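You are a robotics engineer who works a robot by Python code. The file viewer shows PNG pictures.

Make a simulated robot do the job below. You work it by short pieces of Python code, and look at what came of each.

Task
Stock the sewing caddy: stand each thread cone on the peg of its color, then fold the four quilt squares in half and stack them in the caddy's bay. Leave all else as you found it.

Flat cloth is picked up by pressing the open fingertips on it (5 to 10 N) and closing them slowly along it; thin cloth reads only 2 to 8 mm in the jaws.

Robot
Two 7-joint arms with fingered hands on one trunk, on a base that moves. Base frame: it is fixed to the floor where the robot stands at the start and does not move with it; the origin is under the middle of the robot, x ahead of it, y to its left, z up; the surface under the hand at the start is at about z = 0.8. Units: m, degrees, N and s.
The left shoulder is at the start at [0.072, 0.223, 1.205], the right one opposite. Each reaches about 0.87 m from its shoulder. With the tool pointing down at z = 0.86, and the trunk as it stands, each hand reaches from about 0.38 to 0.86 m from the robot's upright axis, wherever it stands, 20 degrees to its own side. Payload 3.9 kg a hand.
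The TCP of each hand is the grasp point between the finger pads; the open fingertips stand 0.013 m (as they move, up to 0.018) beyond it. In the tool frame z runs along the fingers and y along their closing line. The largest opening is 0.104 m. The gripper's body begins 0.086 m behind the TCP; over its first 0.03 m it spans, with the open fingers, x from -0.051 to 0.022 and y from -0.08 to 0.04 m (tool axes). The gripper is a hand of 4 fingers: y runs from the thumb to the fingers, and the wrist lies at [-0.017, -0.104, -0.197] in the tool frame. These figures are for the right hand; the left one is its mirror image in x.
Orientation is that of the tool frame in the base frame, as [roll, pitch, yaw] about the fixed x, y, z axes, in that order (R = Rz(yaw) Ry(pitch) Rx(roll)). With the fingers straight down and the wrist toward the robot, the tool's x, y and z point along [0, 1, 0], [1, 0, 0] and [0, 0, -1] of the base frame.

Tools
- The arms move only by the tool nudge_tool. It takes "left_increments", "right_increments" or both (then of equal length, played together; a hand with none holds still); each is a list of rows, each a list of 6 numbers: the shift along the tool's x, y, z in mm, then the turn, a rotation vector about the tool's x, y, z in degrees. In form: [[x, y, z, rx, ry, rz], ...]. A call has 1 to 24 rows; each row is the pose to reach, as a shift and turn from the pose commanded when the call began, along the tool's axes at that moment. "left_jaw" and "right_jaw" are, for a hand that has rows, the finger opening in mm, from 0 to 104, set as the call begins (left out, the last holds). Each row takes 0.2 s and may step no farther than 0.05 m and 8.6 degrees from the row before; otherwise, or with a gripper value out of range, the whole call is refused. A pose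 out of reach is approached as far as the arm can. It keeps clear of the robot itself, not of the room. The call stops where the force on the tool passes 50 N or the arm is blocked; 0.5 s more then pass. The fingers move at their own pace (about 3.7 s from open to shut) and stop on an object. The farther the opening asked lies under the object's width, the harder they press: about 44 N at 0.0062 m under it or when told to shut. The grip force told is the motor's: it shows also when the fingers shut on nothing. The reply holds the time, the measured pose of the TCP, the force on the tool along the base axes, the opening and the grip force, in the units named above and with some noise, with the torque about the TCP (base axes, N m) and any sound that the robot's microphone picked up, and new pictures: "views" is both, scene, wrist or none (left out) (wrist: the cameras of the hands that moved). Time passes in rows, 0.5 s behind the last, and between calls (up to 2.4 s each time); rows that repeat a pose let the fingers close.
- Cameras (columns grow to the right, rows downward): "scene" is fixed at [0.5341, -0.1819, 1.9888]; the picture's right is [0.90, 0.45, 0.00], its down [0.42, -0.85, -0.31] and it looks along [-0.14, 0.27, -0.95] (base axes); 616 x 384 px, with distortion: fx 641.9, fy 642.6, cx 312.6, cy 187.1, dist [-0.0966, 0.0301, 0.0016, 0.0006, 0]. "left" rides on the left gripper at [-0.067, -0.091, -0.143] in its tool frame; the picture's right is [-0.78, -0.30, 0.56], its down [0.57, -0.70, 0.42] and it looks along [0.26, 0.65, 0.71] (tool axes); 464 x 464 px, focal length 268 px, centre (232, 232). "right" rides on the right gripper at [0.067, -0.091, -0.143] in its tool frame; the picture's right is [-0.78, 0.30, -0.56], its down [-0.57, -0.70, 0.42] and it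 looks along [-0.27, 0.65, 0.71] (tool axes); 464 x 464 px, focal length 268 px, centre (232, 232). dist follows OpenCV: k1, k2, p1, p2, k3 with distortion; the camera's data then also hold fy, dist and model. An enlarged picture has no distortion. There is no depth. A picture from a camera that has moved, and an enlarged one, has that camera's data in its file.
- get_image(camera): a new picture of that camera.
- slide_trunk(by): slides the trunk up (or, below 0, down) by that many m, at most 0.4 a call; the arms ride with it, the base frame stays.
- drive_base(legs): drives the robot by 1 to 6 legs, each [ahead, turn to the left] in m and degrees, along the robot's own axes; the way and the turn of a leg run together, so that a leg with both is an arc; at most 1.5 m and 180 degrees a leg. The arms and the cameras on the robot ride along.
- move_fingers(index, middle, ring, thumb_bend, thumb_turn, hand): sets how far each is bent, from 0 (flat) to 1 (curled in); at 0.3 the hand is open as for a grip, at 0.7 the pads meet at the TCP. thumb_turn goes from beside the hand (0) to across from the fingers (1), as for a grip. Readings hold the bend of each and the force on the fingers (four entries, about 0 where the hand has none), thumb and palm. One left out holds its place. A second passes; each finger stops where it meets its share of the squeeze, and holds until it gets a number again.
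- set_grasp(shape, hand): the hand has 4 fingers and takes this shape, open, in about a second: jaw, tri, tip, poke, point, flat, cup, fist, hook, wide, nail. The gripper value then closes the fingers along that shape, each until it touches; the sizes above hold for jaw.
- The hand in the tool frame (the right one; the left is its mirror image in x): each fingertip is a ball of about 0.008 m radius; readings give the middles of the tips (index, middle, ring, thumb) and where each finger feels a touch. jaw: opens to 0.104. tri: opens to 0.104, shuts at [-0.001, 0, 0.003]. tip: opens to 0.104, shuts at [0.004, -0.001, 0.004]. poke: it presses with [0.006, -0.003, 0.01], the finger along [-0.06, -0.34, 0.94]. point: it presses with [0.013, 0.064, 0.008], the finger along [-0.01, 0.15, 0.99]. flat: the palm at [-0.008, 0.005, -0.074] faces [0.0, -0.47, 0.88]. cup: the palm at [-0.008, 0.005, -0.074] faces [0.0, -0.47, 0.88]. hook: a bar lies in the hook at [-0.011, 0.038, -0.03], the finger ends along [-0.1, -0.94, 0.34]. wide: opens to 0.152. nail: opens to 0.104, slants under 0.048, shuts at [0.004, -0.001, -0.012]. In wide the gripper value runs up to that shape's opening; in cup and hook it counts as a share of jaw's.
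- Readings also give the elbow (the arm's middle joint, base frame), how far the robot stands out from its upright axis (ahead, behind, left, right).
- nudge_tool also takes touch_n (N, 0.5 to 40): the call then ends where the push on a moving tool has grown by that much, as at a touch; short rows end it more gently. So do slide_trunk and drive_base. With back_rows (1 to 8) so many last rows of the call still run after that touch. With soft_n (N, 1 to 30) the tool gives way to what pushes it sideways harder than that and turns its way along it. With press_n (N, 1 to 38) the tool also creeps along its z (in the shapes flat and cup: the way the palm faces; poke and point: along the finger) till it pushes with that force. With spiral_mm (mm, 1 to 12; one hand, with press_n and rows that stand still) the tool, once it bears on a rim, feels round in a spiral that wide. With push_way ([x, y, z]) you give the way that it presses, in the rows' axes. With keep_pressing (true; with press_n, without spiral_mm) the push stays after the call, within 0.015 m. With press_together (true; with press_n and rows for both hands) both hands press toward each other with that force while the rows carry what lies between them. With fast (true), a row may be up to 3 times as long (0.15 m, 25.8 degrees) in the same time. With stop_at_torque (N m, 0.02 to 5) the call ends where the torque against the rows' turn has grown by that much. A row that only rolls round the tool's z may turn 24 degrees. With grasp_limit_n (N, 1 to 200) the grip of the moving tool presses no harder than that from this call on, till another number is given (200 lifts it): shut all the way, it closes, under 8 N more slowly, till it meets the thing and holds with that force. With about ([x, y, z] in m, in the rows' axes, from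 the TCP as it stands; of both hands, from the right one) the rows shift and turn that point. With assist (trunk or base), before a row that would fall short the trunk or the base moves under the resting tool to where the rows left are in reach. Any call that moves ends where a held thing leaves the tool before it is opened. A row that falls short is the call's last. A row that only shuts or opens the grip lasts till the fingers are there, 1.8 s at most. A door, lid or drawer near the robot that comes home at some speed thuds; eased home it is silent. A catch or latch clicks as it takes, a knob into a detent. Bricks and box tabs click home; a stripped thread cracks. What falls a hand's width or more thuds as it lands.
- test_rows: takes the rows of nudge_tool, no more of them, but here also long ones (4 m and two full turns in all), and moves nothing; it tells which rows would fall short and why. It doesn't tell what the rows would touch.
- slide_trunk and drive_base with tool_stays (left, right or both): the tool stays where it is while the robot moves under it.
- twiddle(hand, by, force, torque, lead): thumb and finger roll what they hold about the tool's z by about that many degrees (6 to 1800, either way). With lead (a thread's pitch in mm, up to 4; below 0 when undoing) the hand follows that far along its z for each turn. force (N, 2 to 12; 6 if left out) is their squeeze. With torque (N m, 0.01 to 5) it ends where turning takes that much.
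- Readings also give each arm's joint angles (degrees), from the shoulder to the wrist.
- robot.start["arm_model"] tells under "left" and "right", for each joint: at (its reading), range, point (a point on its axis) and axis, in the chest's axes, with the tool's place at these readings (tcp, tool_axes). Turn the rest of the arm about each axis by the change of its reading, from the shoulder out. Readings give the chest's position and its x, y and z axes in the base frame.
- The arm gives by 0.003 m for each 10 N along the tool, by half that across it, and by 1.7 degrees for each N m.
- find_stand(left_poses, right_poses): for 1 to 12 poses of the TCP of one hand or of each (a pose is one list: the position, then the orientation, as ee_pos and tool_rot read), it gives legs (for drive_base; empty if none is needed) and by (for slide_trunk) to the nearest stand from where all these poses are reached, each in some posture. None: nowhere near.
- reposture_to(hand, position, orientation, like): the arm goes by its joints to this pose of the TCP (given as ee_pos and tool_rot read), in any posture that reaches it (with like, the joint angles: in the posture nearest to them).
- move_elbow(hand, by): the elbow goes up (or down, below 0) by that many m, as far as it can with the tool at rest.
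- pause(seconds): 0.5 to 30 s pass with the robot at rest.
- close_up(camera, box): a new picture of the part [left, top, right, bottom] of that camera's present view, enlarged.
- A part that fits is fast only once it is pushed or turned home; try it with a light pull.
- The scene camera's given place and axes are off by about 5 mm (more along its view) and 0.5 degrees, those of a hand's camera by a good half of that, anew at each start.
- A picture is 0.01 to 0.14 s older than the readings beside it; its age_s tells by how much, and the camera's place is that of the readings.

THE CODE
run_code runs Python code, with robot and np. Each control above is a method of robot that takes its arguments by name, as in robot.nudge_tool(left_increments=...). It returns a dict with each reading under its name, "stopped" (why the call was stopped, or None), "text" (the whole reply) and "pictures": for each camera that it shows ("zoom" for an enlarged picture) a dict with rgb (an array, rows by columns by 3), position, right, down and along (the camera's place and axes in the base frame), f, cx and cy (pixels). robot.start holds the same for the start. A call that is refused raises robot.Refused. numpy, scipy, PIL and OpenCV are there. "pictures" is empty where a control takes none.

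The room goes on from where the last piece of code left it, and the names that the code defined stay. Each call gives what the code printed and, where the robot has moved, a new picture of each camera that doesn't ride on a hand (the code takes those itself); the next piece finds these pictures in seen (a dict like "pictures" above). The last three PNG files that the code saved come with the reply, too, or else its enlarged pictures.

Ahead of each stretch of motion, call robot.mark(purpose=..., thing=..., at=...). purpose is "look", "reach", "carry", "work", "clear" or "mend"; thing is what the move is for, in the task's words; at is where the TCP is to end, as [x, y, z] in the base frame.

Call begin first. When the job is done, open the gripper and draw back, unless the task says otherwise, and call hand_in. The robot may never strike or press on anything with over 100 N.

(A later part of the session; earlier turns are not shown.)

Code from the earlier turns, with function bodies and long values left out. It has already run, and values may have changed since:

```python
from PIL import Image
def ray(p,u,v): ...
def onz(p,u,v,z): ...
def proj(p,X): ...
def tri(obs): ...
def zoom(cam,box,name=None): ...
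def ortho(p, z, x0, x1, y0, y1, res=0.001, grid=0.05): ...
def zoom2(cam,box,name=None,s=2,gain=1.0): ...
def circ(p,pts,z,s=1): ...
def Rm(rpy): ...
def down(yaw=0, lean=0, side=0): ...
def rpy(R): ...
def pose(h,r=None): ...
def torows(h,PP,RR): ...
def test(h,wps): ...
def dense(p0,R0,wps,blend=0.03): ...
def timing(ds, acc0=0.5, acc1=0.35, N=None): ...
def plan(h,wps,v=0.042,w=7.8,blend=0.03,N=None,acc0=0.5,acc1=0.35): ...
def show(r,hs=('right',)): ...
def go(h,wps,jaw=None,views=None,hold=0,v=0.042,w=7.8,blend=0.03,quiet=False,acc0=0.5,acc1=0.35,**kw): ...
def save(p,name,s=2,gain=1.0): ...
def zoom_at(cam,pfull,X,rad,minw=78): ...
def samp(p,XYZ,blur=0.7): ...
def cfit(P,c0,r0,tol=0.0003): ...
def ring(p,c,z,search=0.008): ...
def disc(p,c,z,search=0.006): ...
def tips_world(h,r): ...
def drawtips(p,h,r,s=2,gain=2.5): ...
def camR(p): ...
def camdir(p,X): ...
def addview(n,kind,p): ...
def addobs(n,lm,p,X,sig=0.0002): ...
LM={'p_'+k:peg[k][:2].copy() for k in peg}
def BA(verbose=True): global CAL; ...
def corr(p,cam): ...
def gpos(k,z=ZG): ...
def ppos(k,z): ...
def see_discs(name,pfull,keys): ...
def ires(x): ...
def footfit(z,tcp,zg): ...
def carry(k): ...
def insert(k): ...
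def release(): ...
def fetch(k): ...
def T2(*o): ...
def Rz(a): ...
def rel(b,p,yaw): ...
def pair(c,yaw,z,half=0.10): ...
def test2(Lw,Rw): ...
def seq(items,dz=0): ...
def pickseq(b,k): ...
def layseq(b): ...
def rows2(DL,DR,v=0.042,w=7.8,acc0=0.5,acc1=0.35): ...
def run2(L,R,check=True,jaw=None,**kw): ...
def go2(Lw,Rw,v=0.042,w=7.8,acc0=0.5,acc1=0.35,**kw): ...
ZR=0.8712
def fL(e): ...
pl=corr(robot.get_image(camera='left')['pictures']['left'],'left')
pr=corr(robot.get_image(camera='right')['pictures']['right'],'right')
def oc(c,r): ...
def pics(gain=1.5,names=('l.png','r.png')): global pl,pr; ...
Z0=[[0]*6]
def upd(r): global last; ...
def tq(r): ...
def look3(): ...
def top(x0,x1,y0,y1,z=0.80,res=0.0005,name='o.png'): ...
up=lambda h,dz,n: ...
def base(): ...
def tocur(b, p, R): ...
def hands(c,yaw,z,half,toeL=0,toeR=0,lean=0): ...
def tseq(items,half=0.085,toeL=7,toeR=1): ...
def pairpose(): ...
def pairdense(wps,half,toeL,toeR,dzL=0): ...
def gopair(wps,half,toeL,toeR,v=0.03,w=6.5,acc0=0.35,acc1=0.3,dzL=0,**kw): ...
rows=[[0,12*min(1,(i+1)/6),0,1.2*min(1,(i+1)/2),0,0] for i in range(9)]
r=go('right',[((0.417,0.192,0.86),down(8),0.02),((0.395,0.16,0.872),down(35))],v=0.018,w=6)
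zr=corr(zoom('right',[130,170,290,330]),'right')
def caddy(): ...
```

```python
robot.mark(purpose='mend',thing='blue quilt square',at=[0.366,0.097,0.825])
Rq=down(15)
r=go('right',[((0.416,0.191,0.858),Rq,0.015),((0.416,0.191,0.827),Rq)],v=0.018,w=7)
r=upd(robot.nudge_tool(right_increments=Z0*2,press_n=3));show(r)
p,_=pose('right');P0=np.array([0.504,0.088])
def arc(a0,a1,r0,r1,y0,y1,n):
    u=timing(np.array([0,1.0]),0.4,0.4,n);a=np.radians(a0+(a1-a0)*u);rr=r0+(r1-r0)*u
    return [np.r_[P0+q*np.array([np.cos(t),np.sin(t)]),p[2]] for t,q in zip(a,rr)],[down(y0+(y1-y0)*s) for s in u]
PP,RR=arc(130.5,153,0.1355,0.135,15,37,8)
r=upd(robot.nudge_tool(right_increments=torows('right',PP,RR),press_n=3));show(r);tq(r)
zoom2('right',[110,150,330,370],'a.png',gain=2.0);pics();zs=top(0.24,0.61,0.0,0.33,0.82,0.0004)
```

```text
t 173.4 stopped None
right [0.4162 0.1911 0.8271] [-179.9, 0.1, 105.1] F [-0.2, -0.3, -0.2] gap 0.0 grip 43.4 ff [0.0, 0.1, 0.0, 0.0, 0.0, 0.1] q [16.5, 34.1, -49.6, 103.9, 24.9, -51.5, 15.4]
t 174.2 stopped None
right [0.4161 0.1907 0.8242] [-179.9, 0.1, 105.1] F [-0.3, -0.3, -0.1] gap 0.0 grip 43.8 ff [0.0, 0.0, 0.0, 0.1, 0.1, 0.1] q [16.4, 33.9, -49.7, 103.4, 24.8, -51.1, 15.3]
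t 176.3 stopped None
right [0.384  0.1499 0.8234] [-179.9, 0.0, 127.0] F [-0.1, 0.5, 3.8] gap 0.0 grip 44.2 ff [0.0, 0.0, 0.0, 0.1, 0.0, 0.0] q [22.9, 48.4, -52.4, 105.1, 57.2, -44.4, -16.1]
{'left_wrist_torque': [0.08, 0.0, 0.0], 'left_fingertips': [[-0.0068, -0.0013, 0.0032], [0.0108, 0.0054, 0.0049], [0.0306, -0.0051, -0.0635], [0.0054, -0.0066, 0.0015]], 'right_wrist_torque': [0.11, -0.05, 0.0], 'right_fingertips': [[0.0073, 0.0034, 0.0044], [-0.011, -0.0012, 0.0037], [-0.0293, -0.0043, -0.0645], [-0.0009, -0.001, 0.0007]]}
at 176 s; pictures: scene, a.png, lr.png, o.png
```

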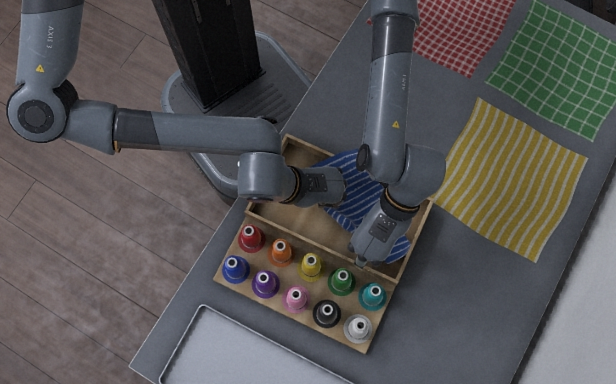

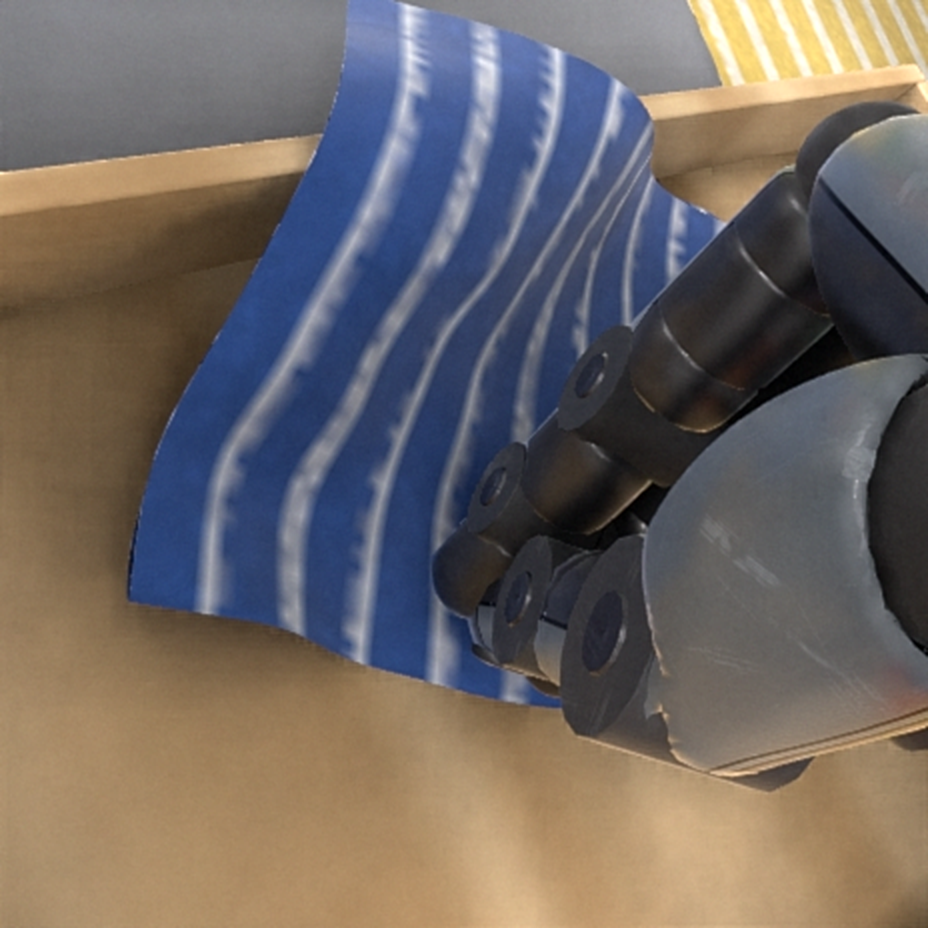

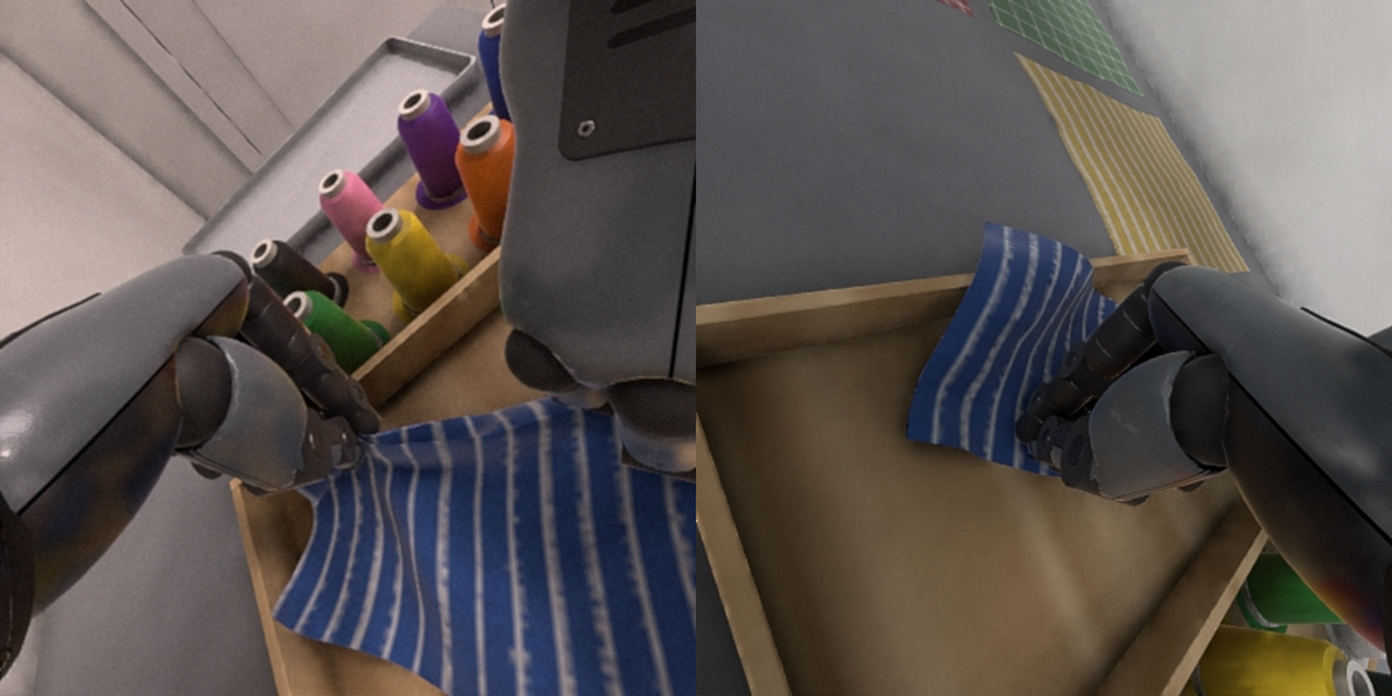

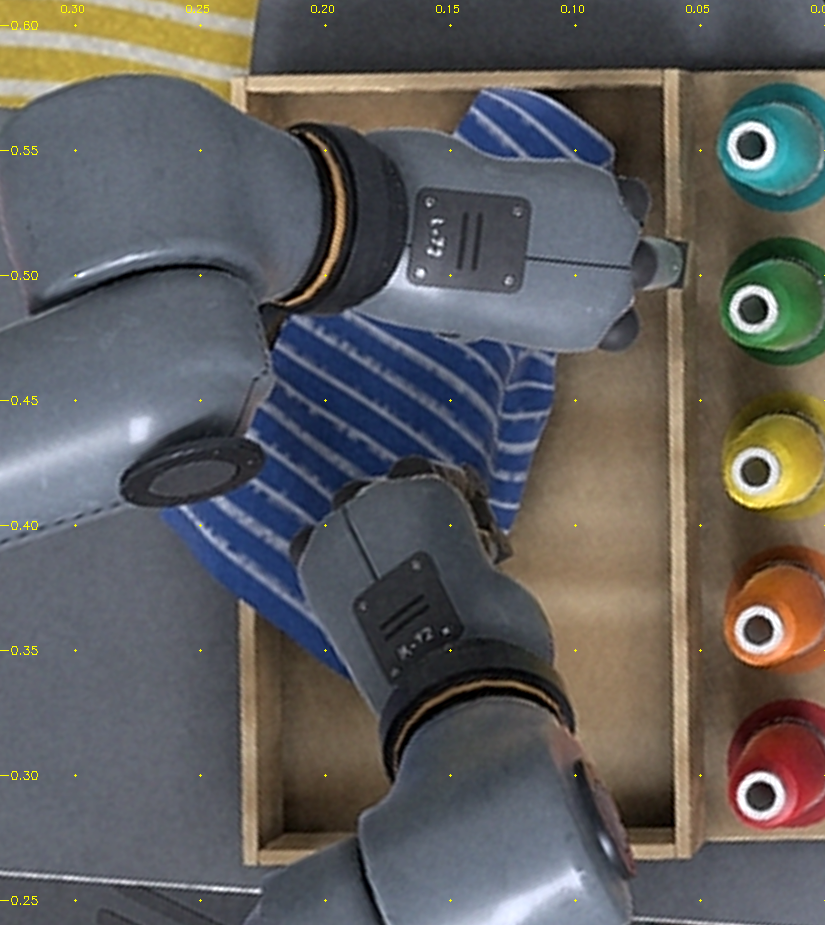

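```python
p,_=pose('right')
PP,RR=arc(152.7,176.5,0.135,0.141,37,60,9)
r=upd(robot.nudge_tool(right_increments=torows('right',PP,RR),press_n=3));show(r);tq(r)
pics();zs=top(0.24,0.61,0.0,0.33,0.82,0.0004)
Image.fromarray(np.clip(np.hstack([ortho(pl,0.815,0.26,0.6,0.04,0.28,0.0005),ortho(pr,0.815,0.26,0.6,0.04,0.28,0.0005)])*1.7,0,255).astype(np.uint8)).save('a.png')
```

```text
t 178.5 stopped None
right [0.3634 0.0966 0.8235] [179.8, 0.1, 150.0] F [0.3, 0.3, 2.8] gap 0.0 grip 44.1 ff [0.0, 0.0, 0.0, 0.0, 0.0, 0.1] q [29.3, 52.7, -50.4, 95.8, 88.5, -53.9, -57.7]
{'left_wrist_torque': [0.1, 0.0, 0.0], 'left_fingertips': [[-0.0068, -0.0013, 0.0032], [0.0108, 0.0054, 0.0049], [0.0306, -0.0051, -0.0635], [0.0054, -0.0066, 0.0015]], 'right_wrist_torque': [0.03, -0.04, -0.01], 'right_fingertips': [[0.0073, 0.0034, 0.0044], [-0.011, -0.0012, 0.0037], [-0.0293, -0.0043, -0.0645], [-0.0009, -0.001, 0.0007]]}
at 179 s; pictures: scene, lr.png, o.png, a.png
```

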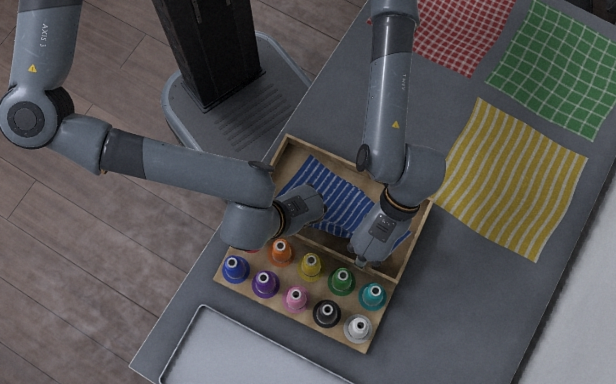

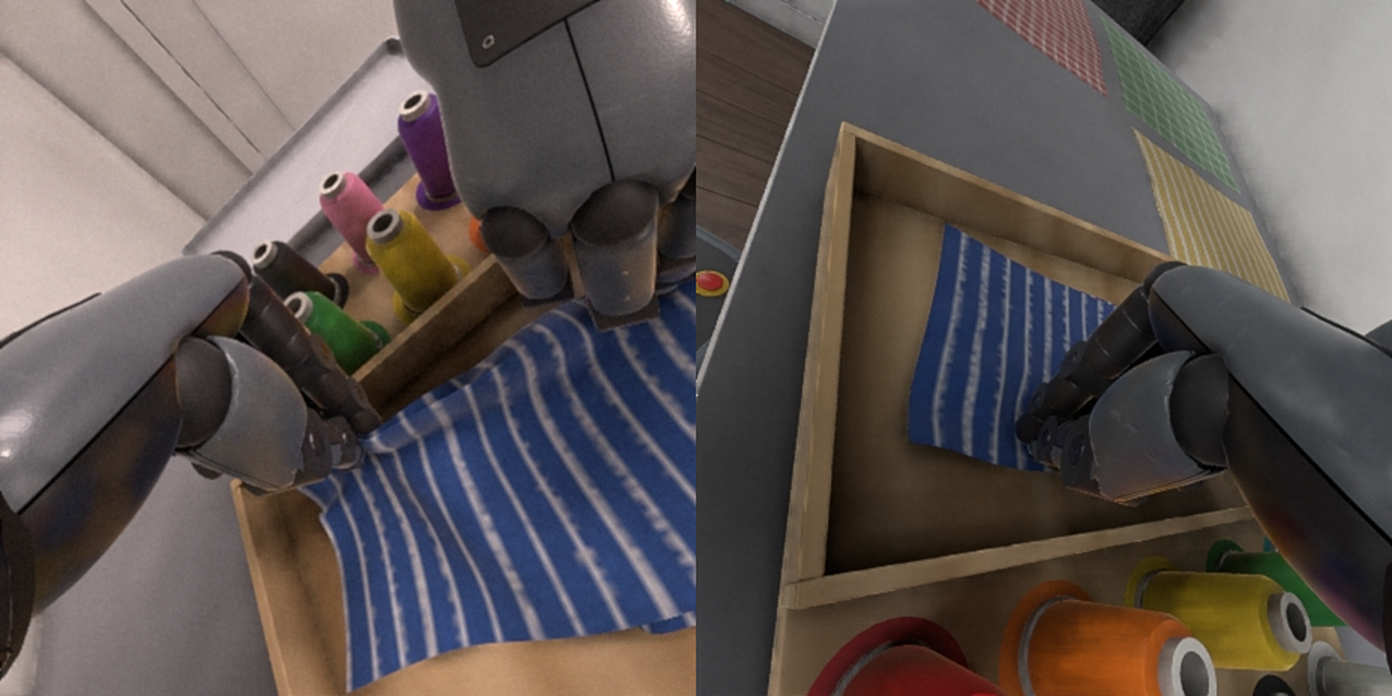

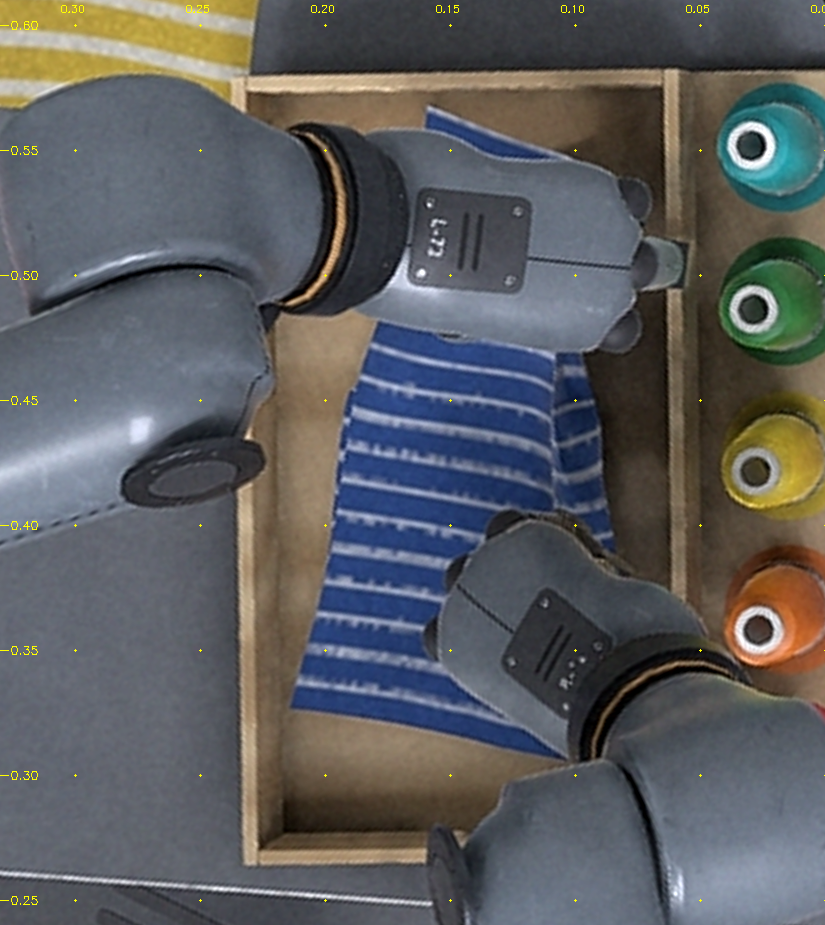

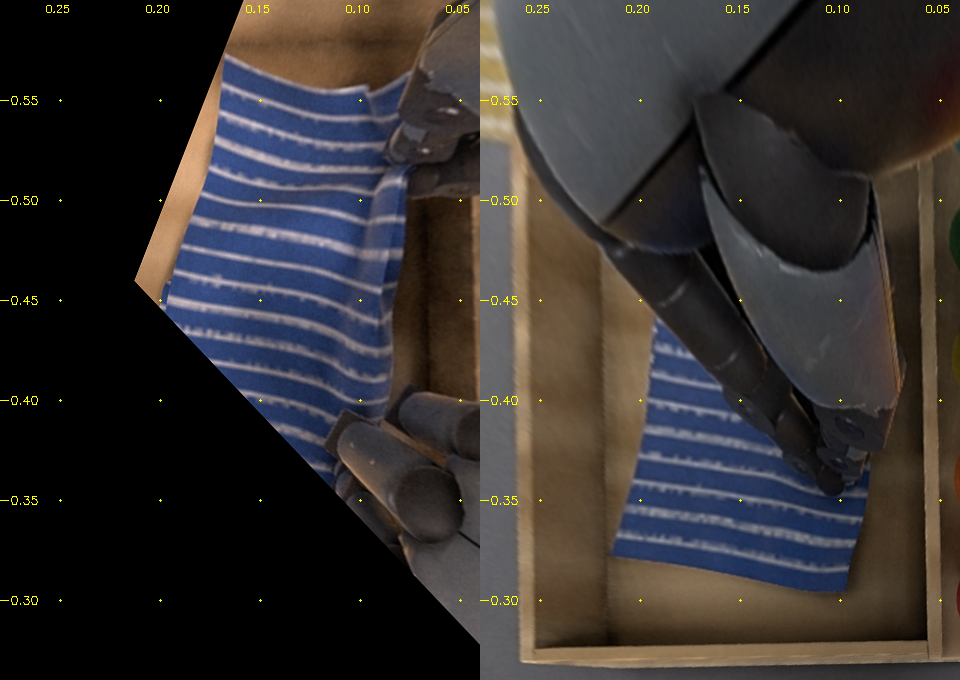

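```python
robot.mark(purpose='carry',thing='blue quilt square',at=[0.501,0.116,0.832])
r=go('left',[((0.501,0.116,0.832),down(-92))],v=0.009)
Image.fromarray(np.clip(ortho(corr(robot.get_image(camera='left')['pictures']['left'],'left'),0.815,0.36,0.6,0.04,0.28,0.0005)*1.7,0,255).astype(np.uint8)).save('b.png')
robot.mark(purpose='clear',thing='blue quilt square',at=[0.501,0.108,0.87])
r=upd(robot.nudge_tool(left_increments=Z0,left_jaw=22));show(r,('left',))
zoom2('left',[164,200,364,400],'a.png',gain=1.8);pics()
```

```text
t 180.0 stopped None
left [0.5012 0.116  0.8324] [-180.0, 0.0, -2.3] F [0.0, -0.6, 0.4] gap 0.0 grip 43.4 ff [0.0, 0.1, 0.0, 0.0, 0.1, 0.0] q [46.0, 6.2, -46.8, 56.9, 54.1, -50.7, -27.4]
t 181.3 stopped None
left [0.5012 0.1157 0.8324] [179.9, -0.1, -2.3] F [-0.1, -0.4, 0.1] gap 0.0244 grip 0.0 ff [0.0, 0.0, 0.0, 0.0, 0.1, 0.1] q [46.0, 6.2, -46.8, 56.9, 54.1, -50.6, -27.4]
at 181 s; pictures: scene, b.png, a.png, lr.png
```

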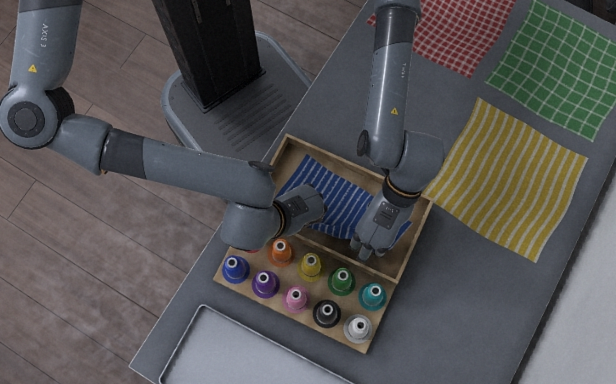

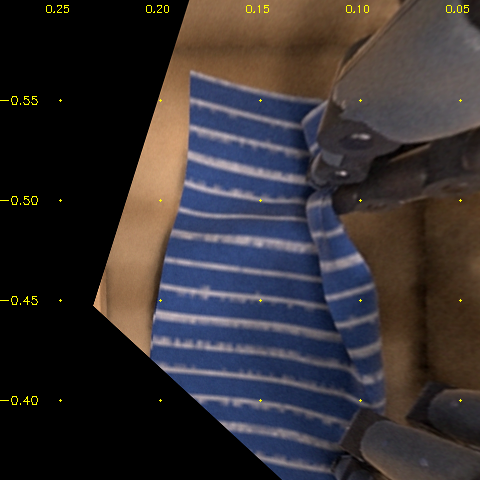

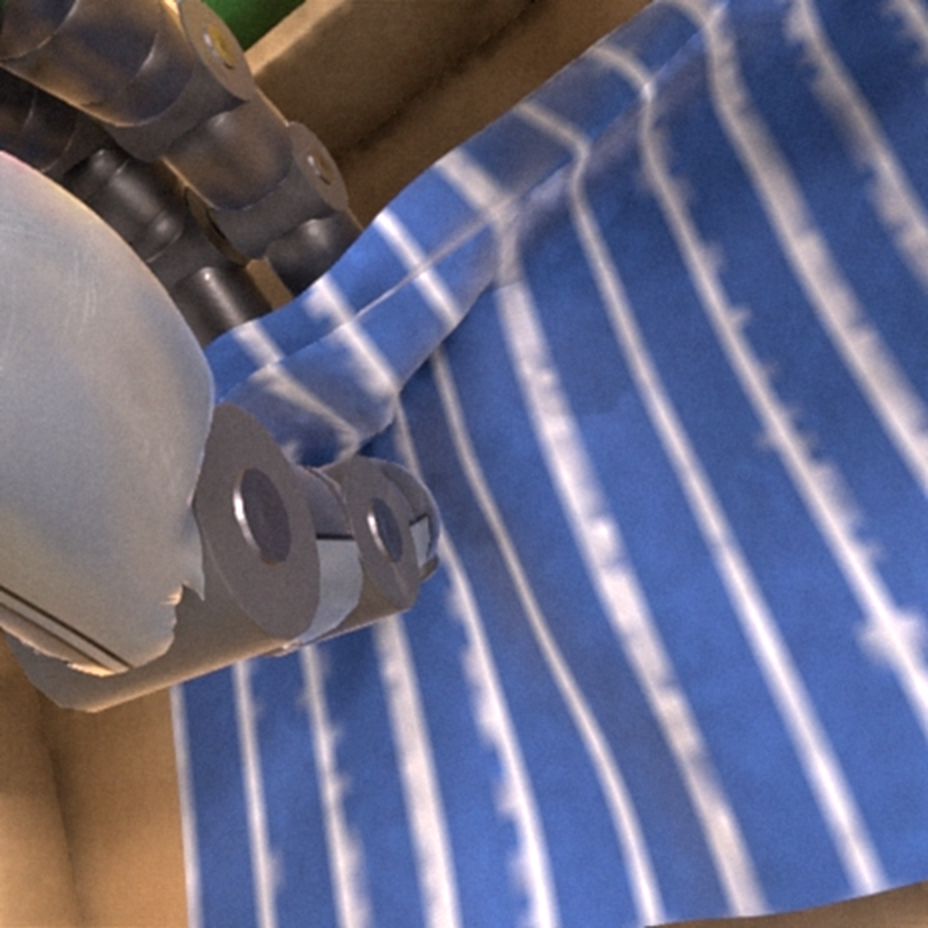

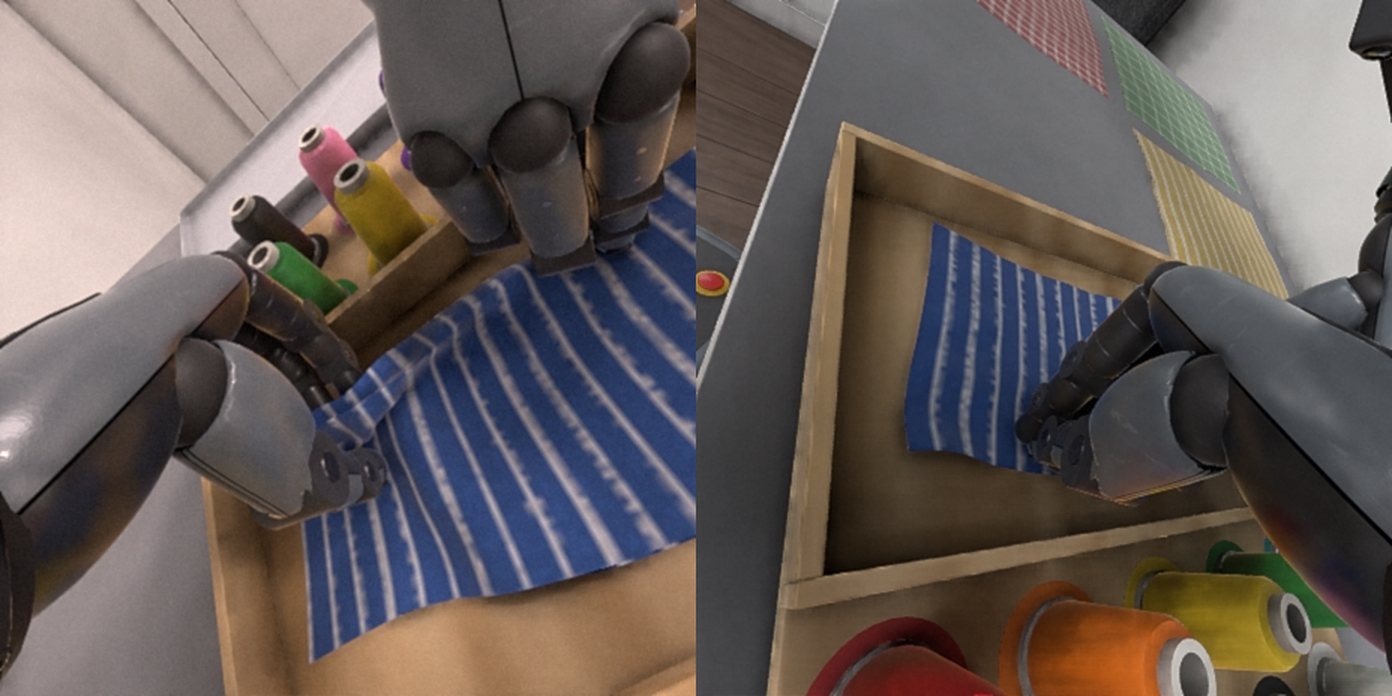

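```python
YC=np.array([0.691,0.348]);YY=-5.0
b=base()
l,r_=hands(YC,YY,0.90,0.088,4,4);l2,r2=hands(YC,YY,0.812,0.088,4,4)
pl_,Rl_=pose('left');pr_,Rr_=pose('right')
Lw=[((0.501,0.102,0.837),Rl_,0.005),((0.501,0.091,0.857),Rl_,0.008),((0.505,0.105,0.91),Rl_,0.02)]
Rw=[(pr_+[0,0,0.012],Rr_,0.005),(pr_+[0,0,0.04],Rr_,0.008),(pr_+[-0.005,0,0.09],Rr_,0.02)]
print(test2(Lw+[((0.62,0.36,0.93),down(-50)),l,l2],Rw+[((0.52,0.14,0.93),down(30)),r_,r2]))
r=go2(Lw,Rw,v=0.012,acc1=0.6)
pics();zs=top(0.24,0.61,0.0,0.33,0.82,0.0004)
```

```text
right hand would fall short: row 5, 6 (row 5: the arm is stretched; short by 0.004 m and 1.0 degrees; the last pose is in reach with the trunk moved by -0.15 m; with assi
t 183.6 stopped None
left [0.5046 0.1048 0.909 ] [179.9, 0.0, -2.2] F [-0.1, -0.3, 0.5] gap 0.0241 grip 0.1 ff [0.0, 0.0, 0.1, 0.0, 0.0, 0.0] q [50.3, 11.4, -48.0, 67.4, 55.8, -57.3, -18.7]
right [0.3579 0.0964 0.9122] [-180.0, 0.2, 150.0] F [-0.3, -0.5, -0.2] gap 0.0 grip 2.9 ff [0.1, 0.1, 0.0, 0.0, 0.1, 0.0] q [30.6, 61.2, -44.6, 108.6, 91.5, -59.0, -49.2]
at 184 s; pictures: scene, lr.png, o.png
```

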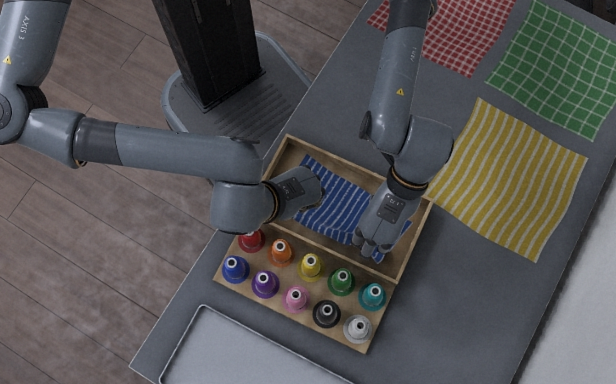

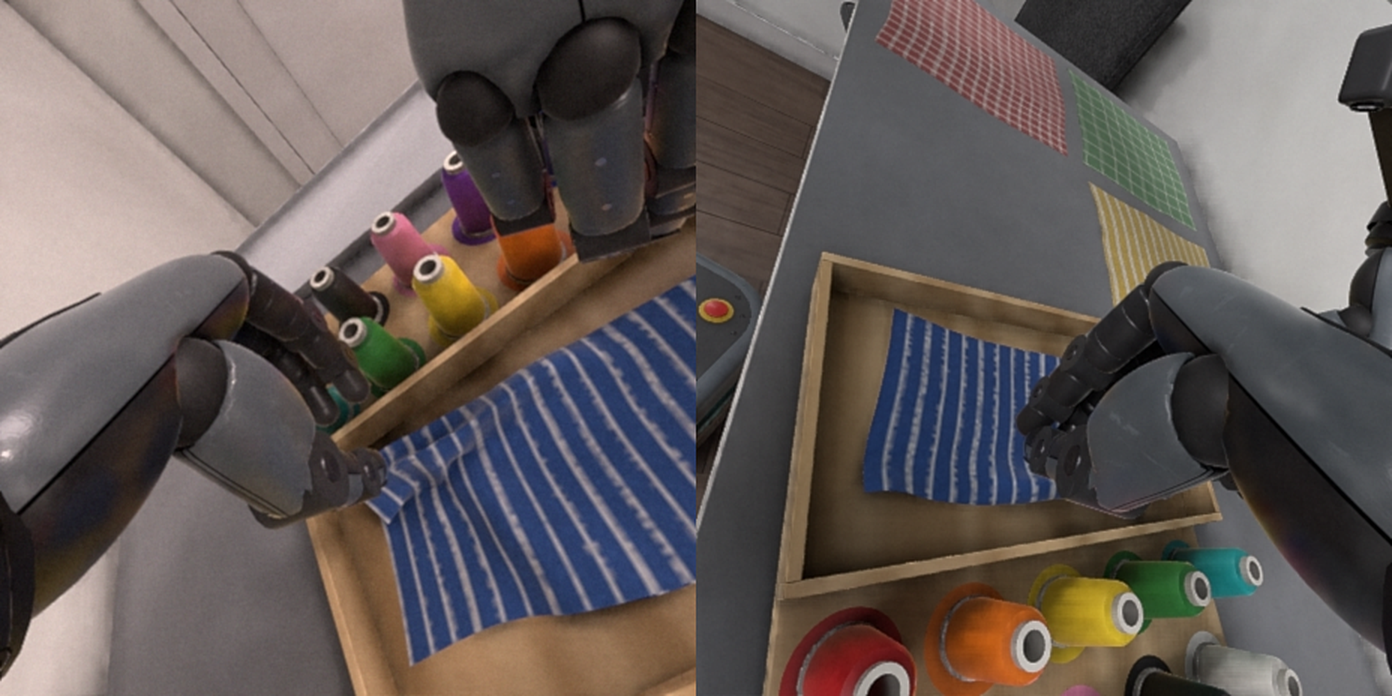

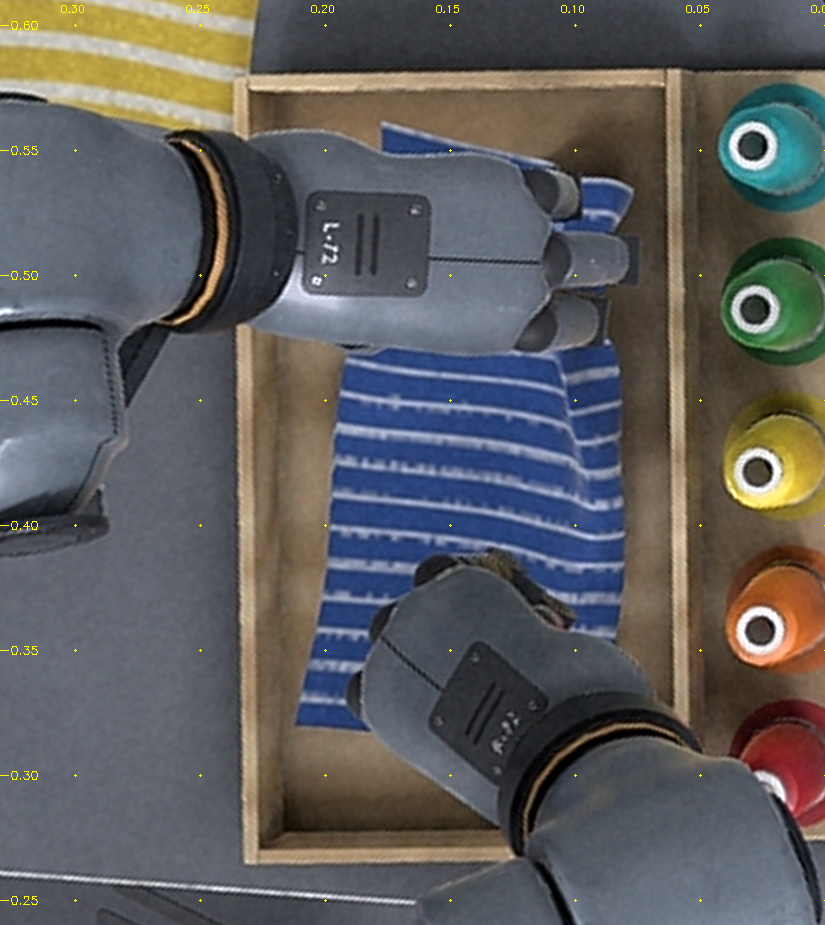

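```python
za=corr(zoom2('left',[220,250,350,380],'a.png',gain=1.8),'left')
zb=corr(zoom2('scene',[345,205,425,275],'b.png',gain=1.5),'scene')
zy_=top(0.53,0.85,0.19,0.52,0.80,0.0004)
```

```text
at 184 s; pictures: a.png, b.png, o.png
```

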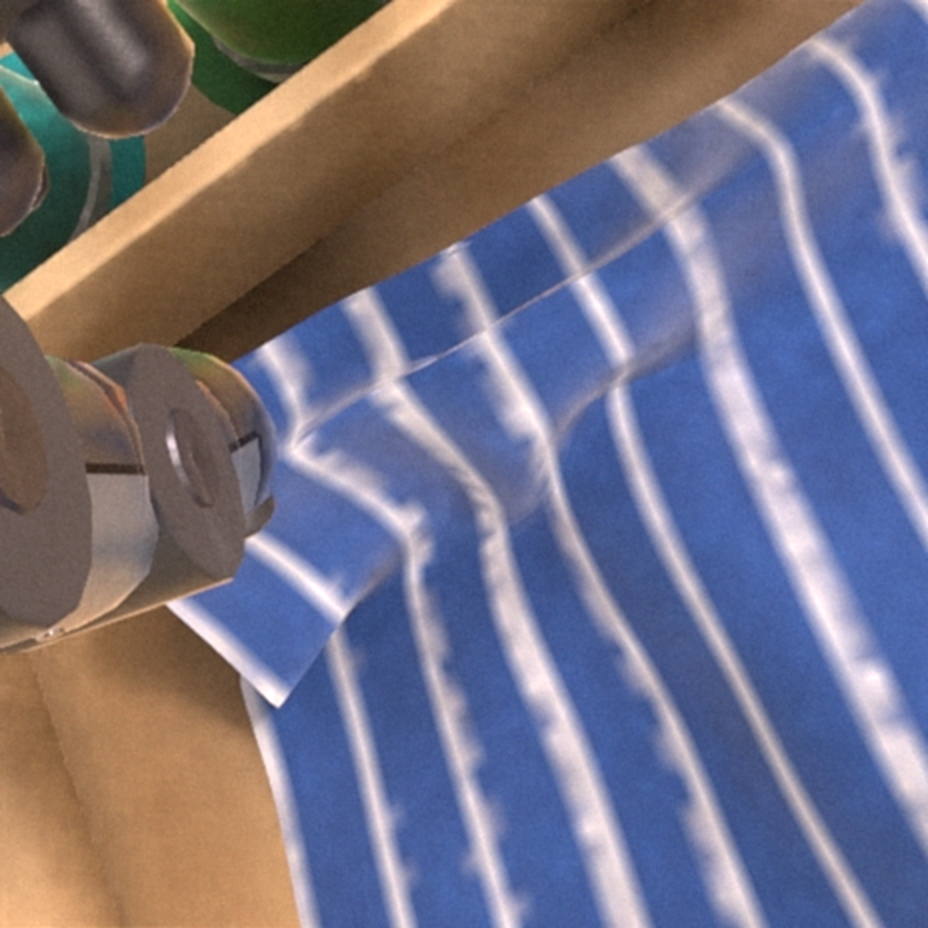

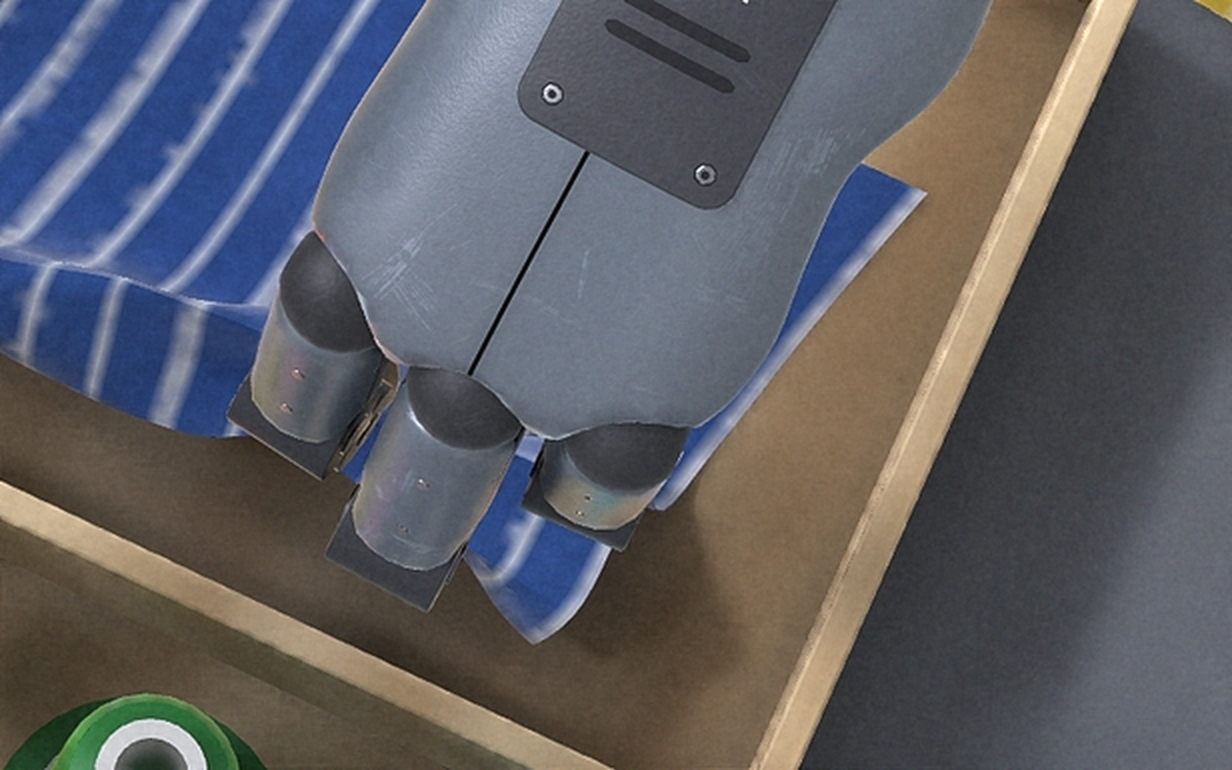

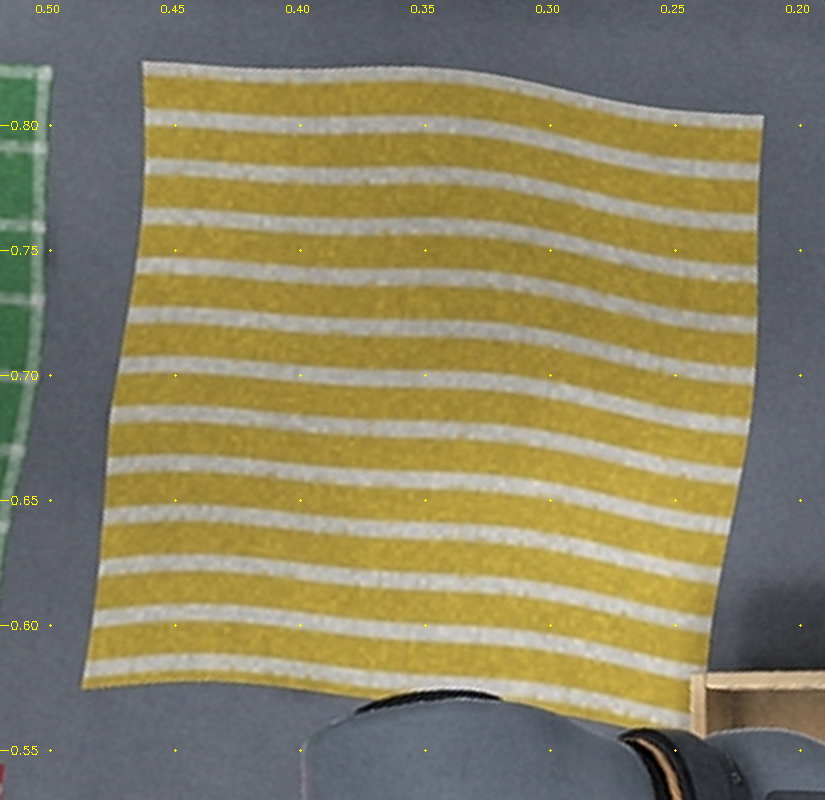

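```python
robot.mark(purpose='work',thing='blue quilt square',at=[0.518,0.14,0.824])
Rq=down(-92,3.5)
r=go('left',[((0.518,0.146,0.87),Rq,0.02),((0.518,0.144,0.826),Rq)],jaw=13,v=0.02)
r=upd(robot.nudge_tool(left_increments=Z0*3,press_n=3));show(r,('left',));tq(r)
rows=[[0,5*(i+1)/9,0,0,0,0] for i in range(9)]
r=upd(robot.nudge_tool(left_increments=rows,press_n=3,left_jaw=66));show(r,('left',));tq(r)
zoom2('left',[164,164,364,364],'a.png',gain=1.8);pics();zs=top(0.24,0.61,0.0,0.33,0.82,0.0004)
```

```text
t 185.4 stopped None
left [0.5183 0.1439 0.8267] [176.4, 0.0, -1.9] F [-0.3, -0.4, 0.2] gap 0.0141 grip 0.0 ff [0.1, 0.1, 0.0, 0.0, 0.0, 0.1] q [42.9, 12.7, -47.5, 62.5, 59.4, -47.4, -30.4]
t 186.5 stopped None
left [0.5184 0.1437 0.8241] [176.4, 0.0, -1.9] F [-0.2, -0.3, 1.4] gap 0.0141 grip 0.1 ff [0.1, 0.1, 0.1, 0.0, 0.6, 0.0] q [42.9, 12.5, -47.6, 62.0, 59.6, -47.1, -30.7]
{'left_wrist_torque': [0.09, -0.03, 0.01], 'left_fingertips': [[-0.0077, 0.0143, 0.0036], [0.0108, 0.0138, 0.0037], [0.0296, -0.0068, -0.0541], [-0.0008, -0.015, 0.0007]], 'left_touch': [None, None, None, [-0.004, -0.0186, 0.0123]], 'right_wrist_torque': [0.06, -0.02, -0.01], 'right_fingertips': [[0.0072, 0.0061, 0.0035], [-0.011, 0.0035, 0.0039], [-0.0302, -0.0055, -0.0601], [-0.0007, -0.0048, 0.0005]]}
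t 189.4 stopped None
left [0.5184 0.1386 0.8234] [176.5, 0.0, -1.8] F [-0.3, -0.5, 3.0] gap 0.0118 grip 0.2 ff [0.0, 0.0, 0.0, 0.0, 2.1, 0.0] q [43.8, 11.5, -47.7, 60.1, 59.9, -46.8, -31.2]
{'left_wrist_torque': [0.09, -0.01, 0.0], 'left_fingertips': [[-0.0081, 0.0104, 0.0034], [0.0116, 0.0092, 0.0025], [0.0304, -0.0072, -0.0577], [-0.001, -0.0154, 0.002]], 'left_touch': [None, None, None, [-0.0051, -0.0176, 0.0119]], 'right_wrist_torque': [0.06, -0.02, 0.0], 'right_fingertips': [[0.0072, 0.0061, 0.0035], [-0.011, 0.0035, 0.0039], [-0.0302, -0.0055, -0.0601], [-0.0007, -0.0048, 0.0005]]}
at 189 s; pictures: scene, a.png, lr.png, o.png
```

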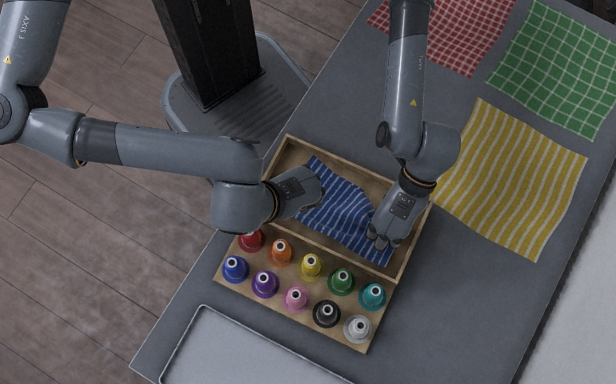

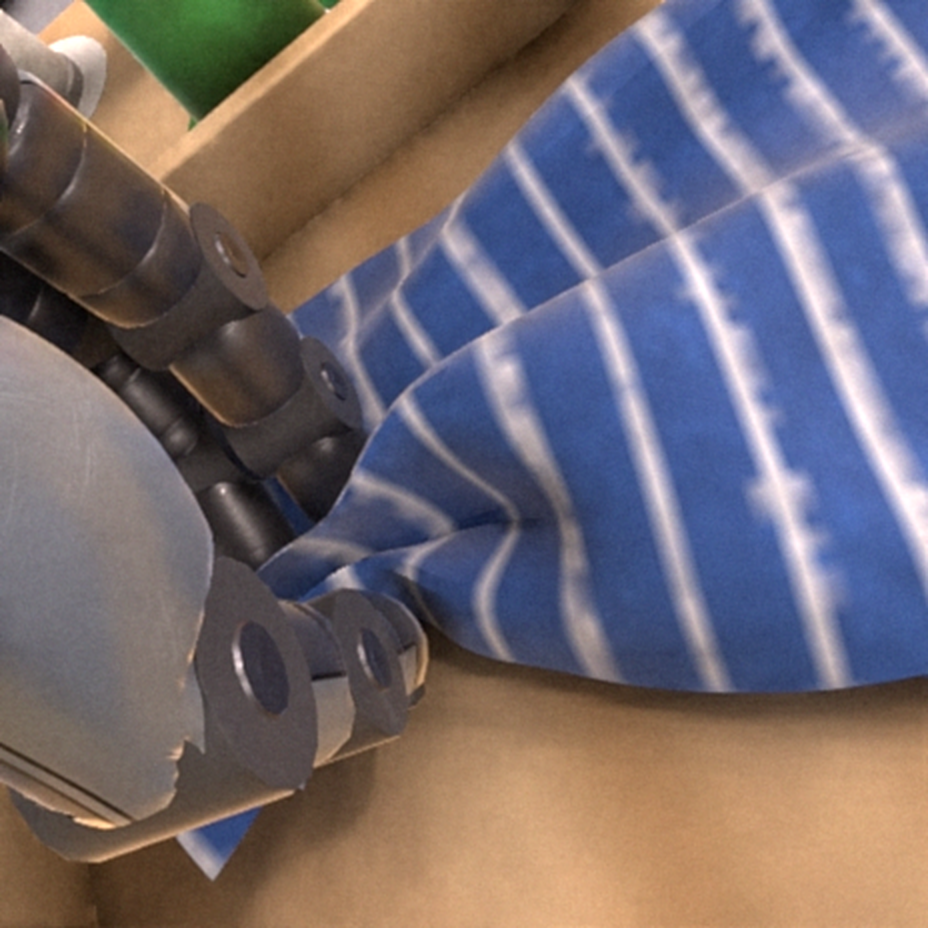

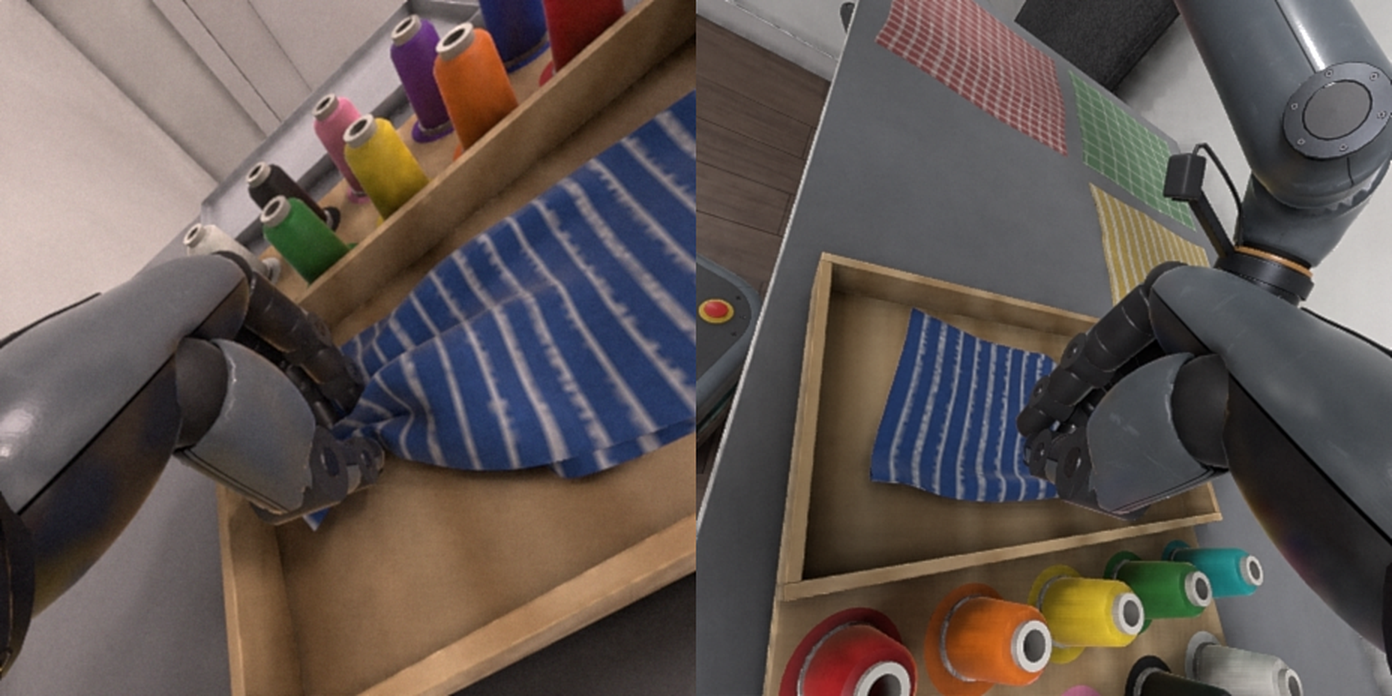

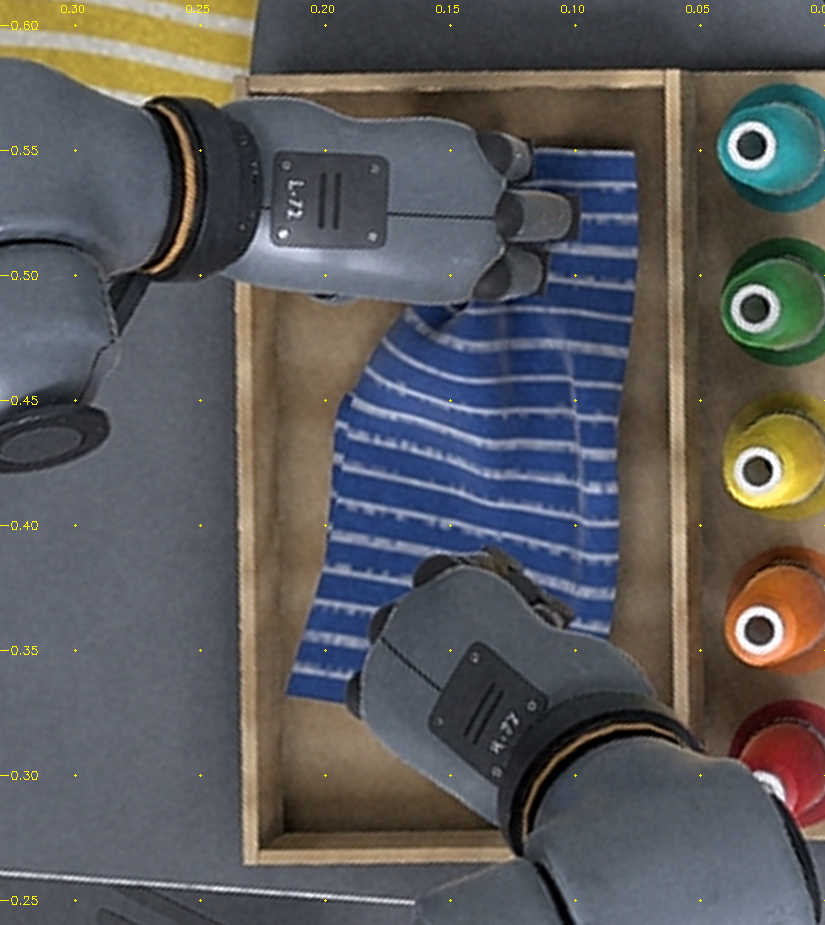

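```python
print(r['text']);print(rows)
```

```text
time: 189.4
left_ee_pos: [0.5184, 0.1386, 0.8234]
left_tool_rot: [176.5, 0.0, -1.8]
left_contact_force: [-0.3, -0.5, 3.0]
left_wrist_torque: [0.09, -0.01, 0.0]
left_finger_gap: 0.0118
left_finger_force: 0.2
left_shape: tri
left_bend: [0.69, 0.69, 0.98, 0.63, 1.0]
left_finger forces: [0.0, 0.0, 0.0, 0.0, 2.1, 0.0]
left_fingertips: [[-0.0081, 0.0104, 0.0034], [0.0116, 0.0092, 0.0025], [0.0304, -0.0072, -0.0577], [-0.001, -0.0154, 0.002]]
left_touch: [-, -, -, [-0.0051, -0.0176, 0.0119]]
left_joint angles: [43.8, 11.5, -47.7, 60.1, 59.9, -46.8, -31.2]
left_elbow: [0.35, 0.54, 1.096]
right_ee_pos: [0.3577, 0.0967, 0.9121]
right_tool_rot: [179.9, 0.1, 150.0]
right_contact_force: [-0.1, -0.4, -0.1]
right_wrist_torque: [0.06, -0.02, 0.0]
right_finger_gap: 0.0
right_finger_force: 2.7
right_shape: tri
right_bend: [0.7, 0.71, 0.99, 0.72, 1.0]
right_finger forces: [0.1, 0.1, 0.1, 0.0, 0.0, 0.0]
right_fingertips: [[0.0072, 0.0061, 0.0035], [-0.011, 0.0035, 0.0039], [-0.0302, -0.0055, -0.0601], [-0.0007, -0.0048, 0.0005]]
right_joint angles: [30.6, 61.2, -44.6, 108.5, 91.5, -59.0, -49.2]
right_elbow: [-0.0249, -0.0371, 1.1741]
left joints allow a turn about the tool's z of: [20.0, -80.0]
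trunk travel left (down, up): [-0.742, 0.198]
robot x, y, heading: [-0.0129, 0.4615, -25.8]
stands out: [0.68, 0.24, 0.31, 0.53]
chest position: [-0.0173, 0.4634, 1.2889]
chest axes: [[0.8986, -0.4388, 0.0002], [0.4388, 0.8986, 0.0001], [-0.0003, 0.0, 1.0]]
[[0, 0.5555555555555556, 0, 0, 0, 0], [0, 1.1111111111111112, 0, 0, 0, 0], [0, 1.6666666666666667, 0, 0, 0, 0], [0, 2.2222222222222223, 0, 0, 0, 0], [0, 2.7777777777777777, 0, 0, 0, 0], [0, 3.3333333333333335, 0, 0, 0, 0], [0, 3.888888888888889, 0, 0, 0, 0], [0, 4.444444444444445, 0, 0, 0, 0], [0, 5.0, 0, 0, 0, 0]]
at 189 s; pictures: none, as the robot has not moved
```

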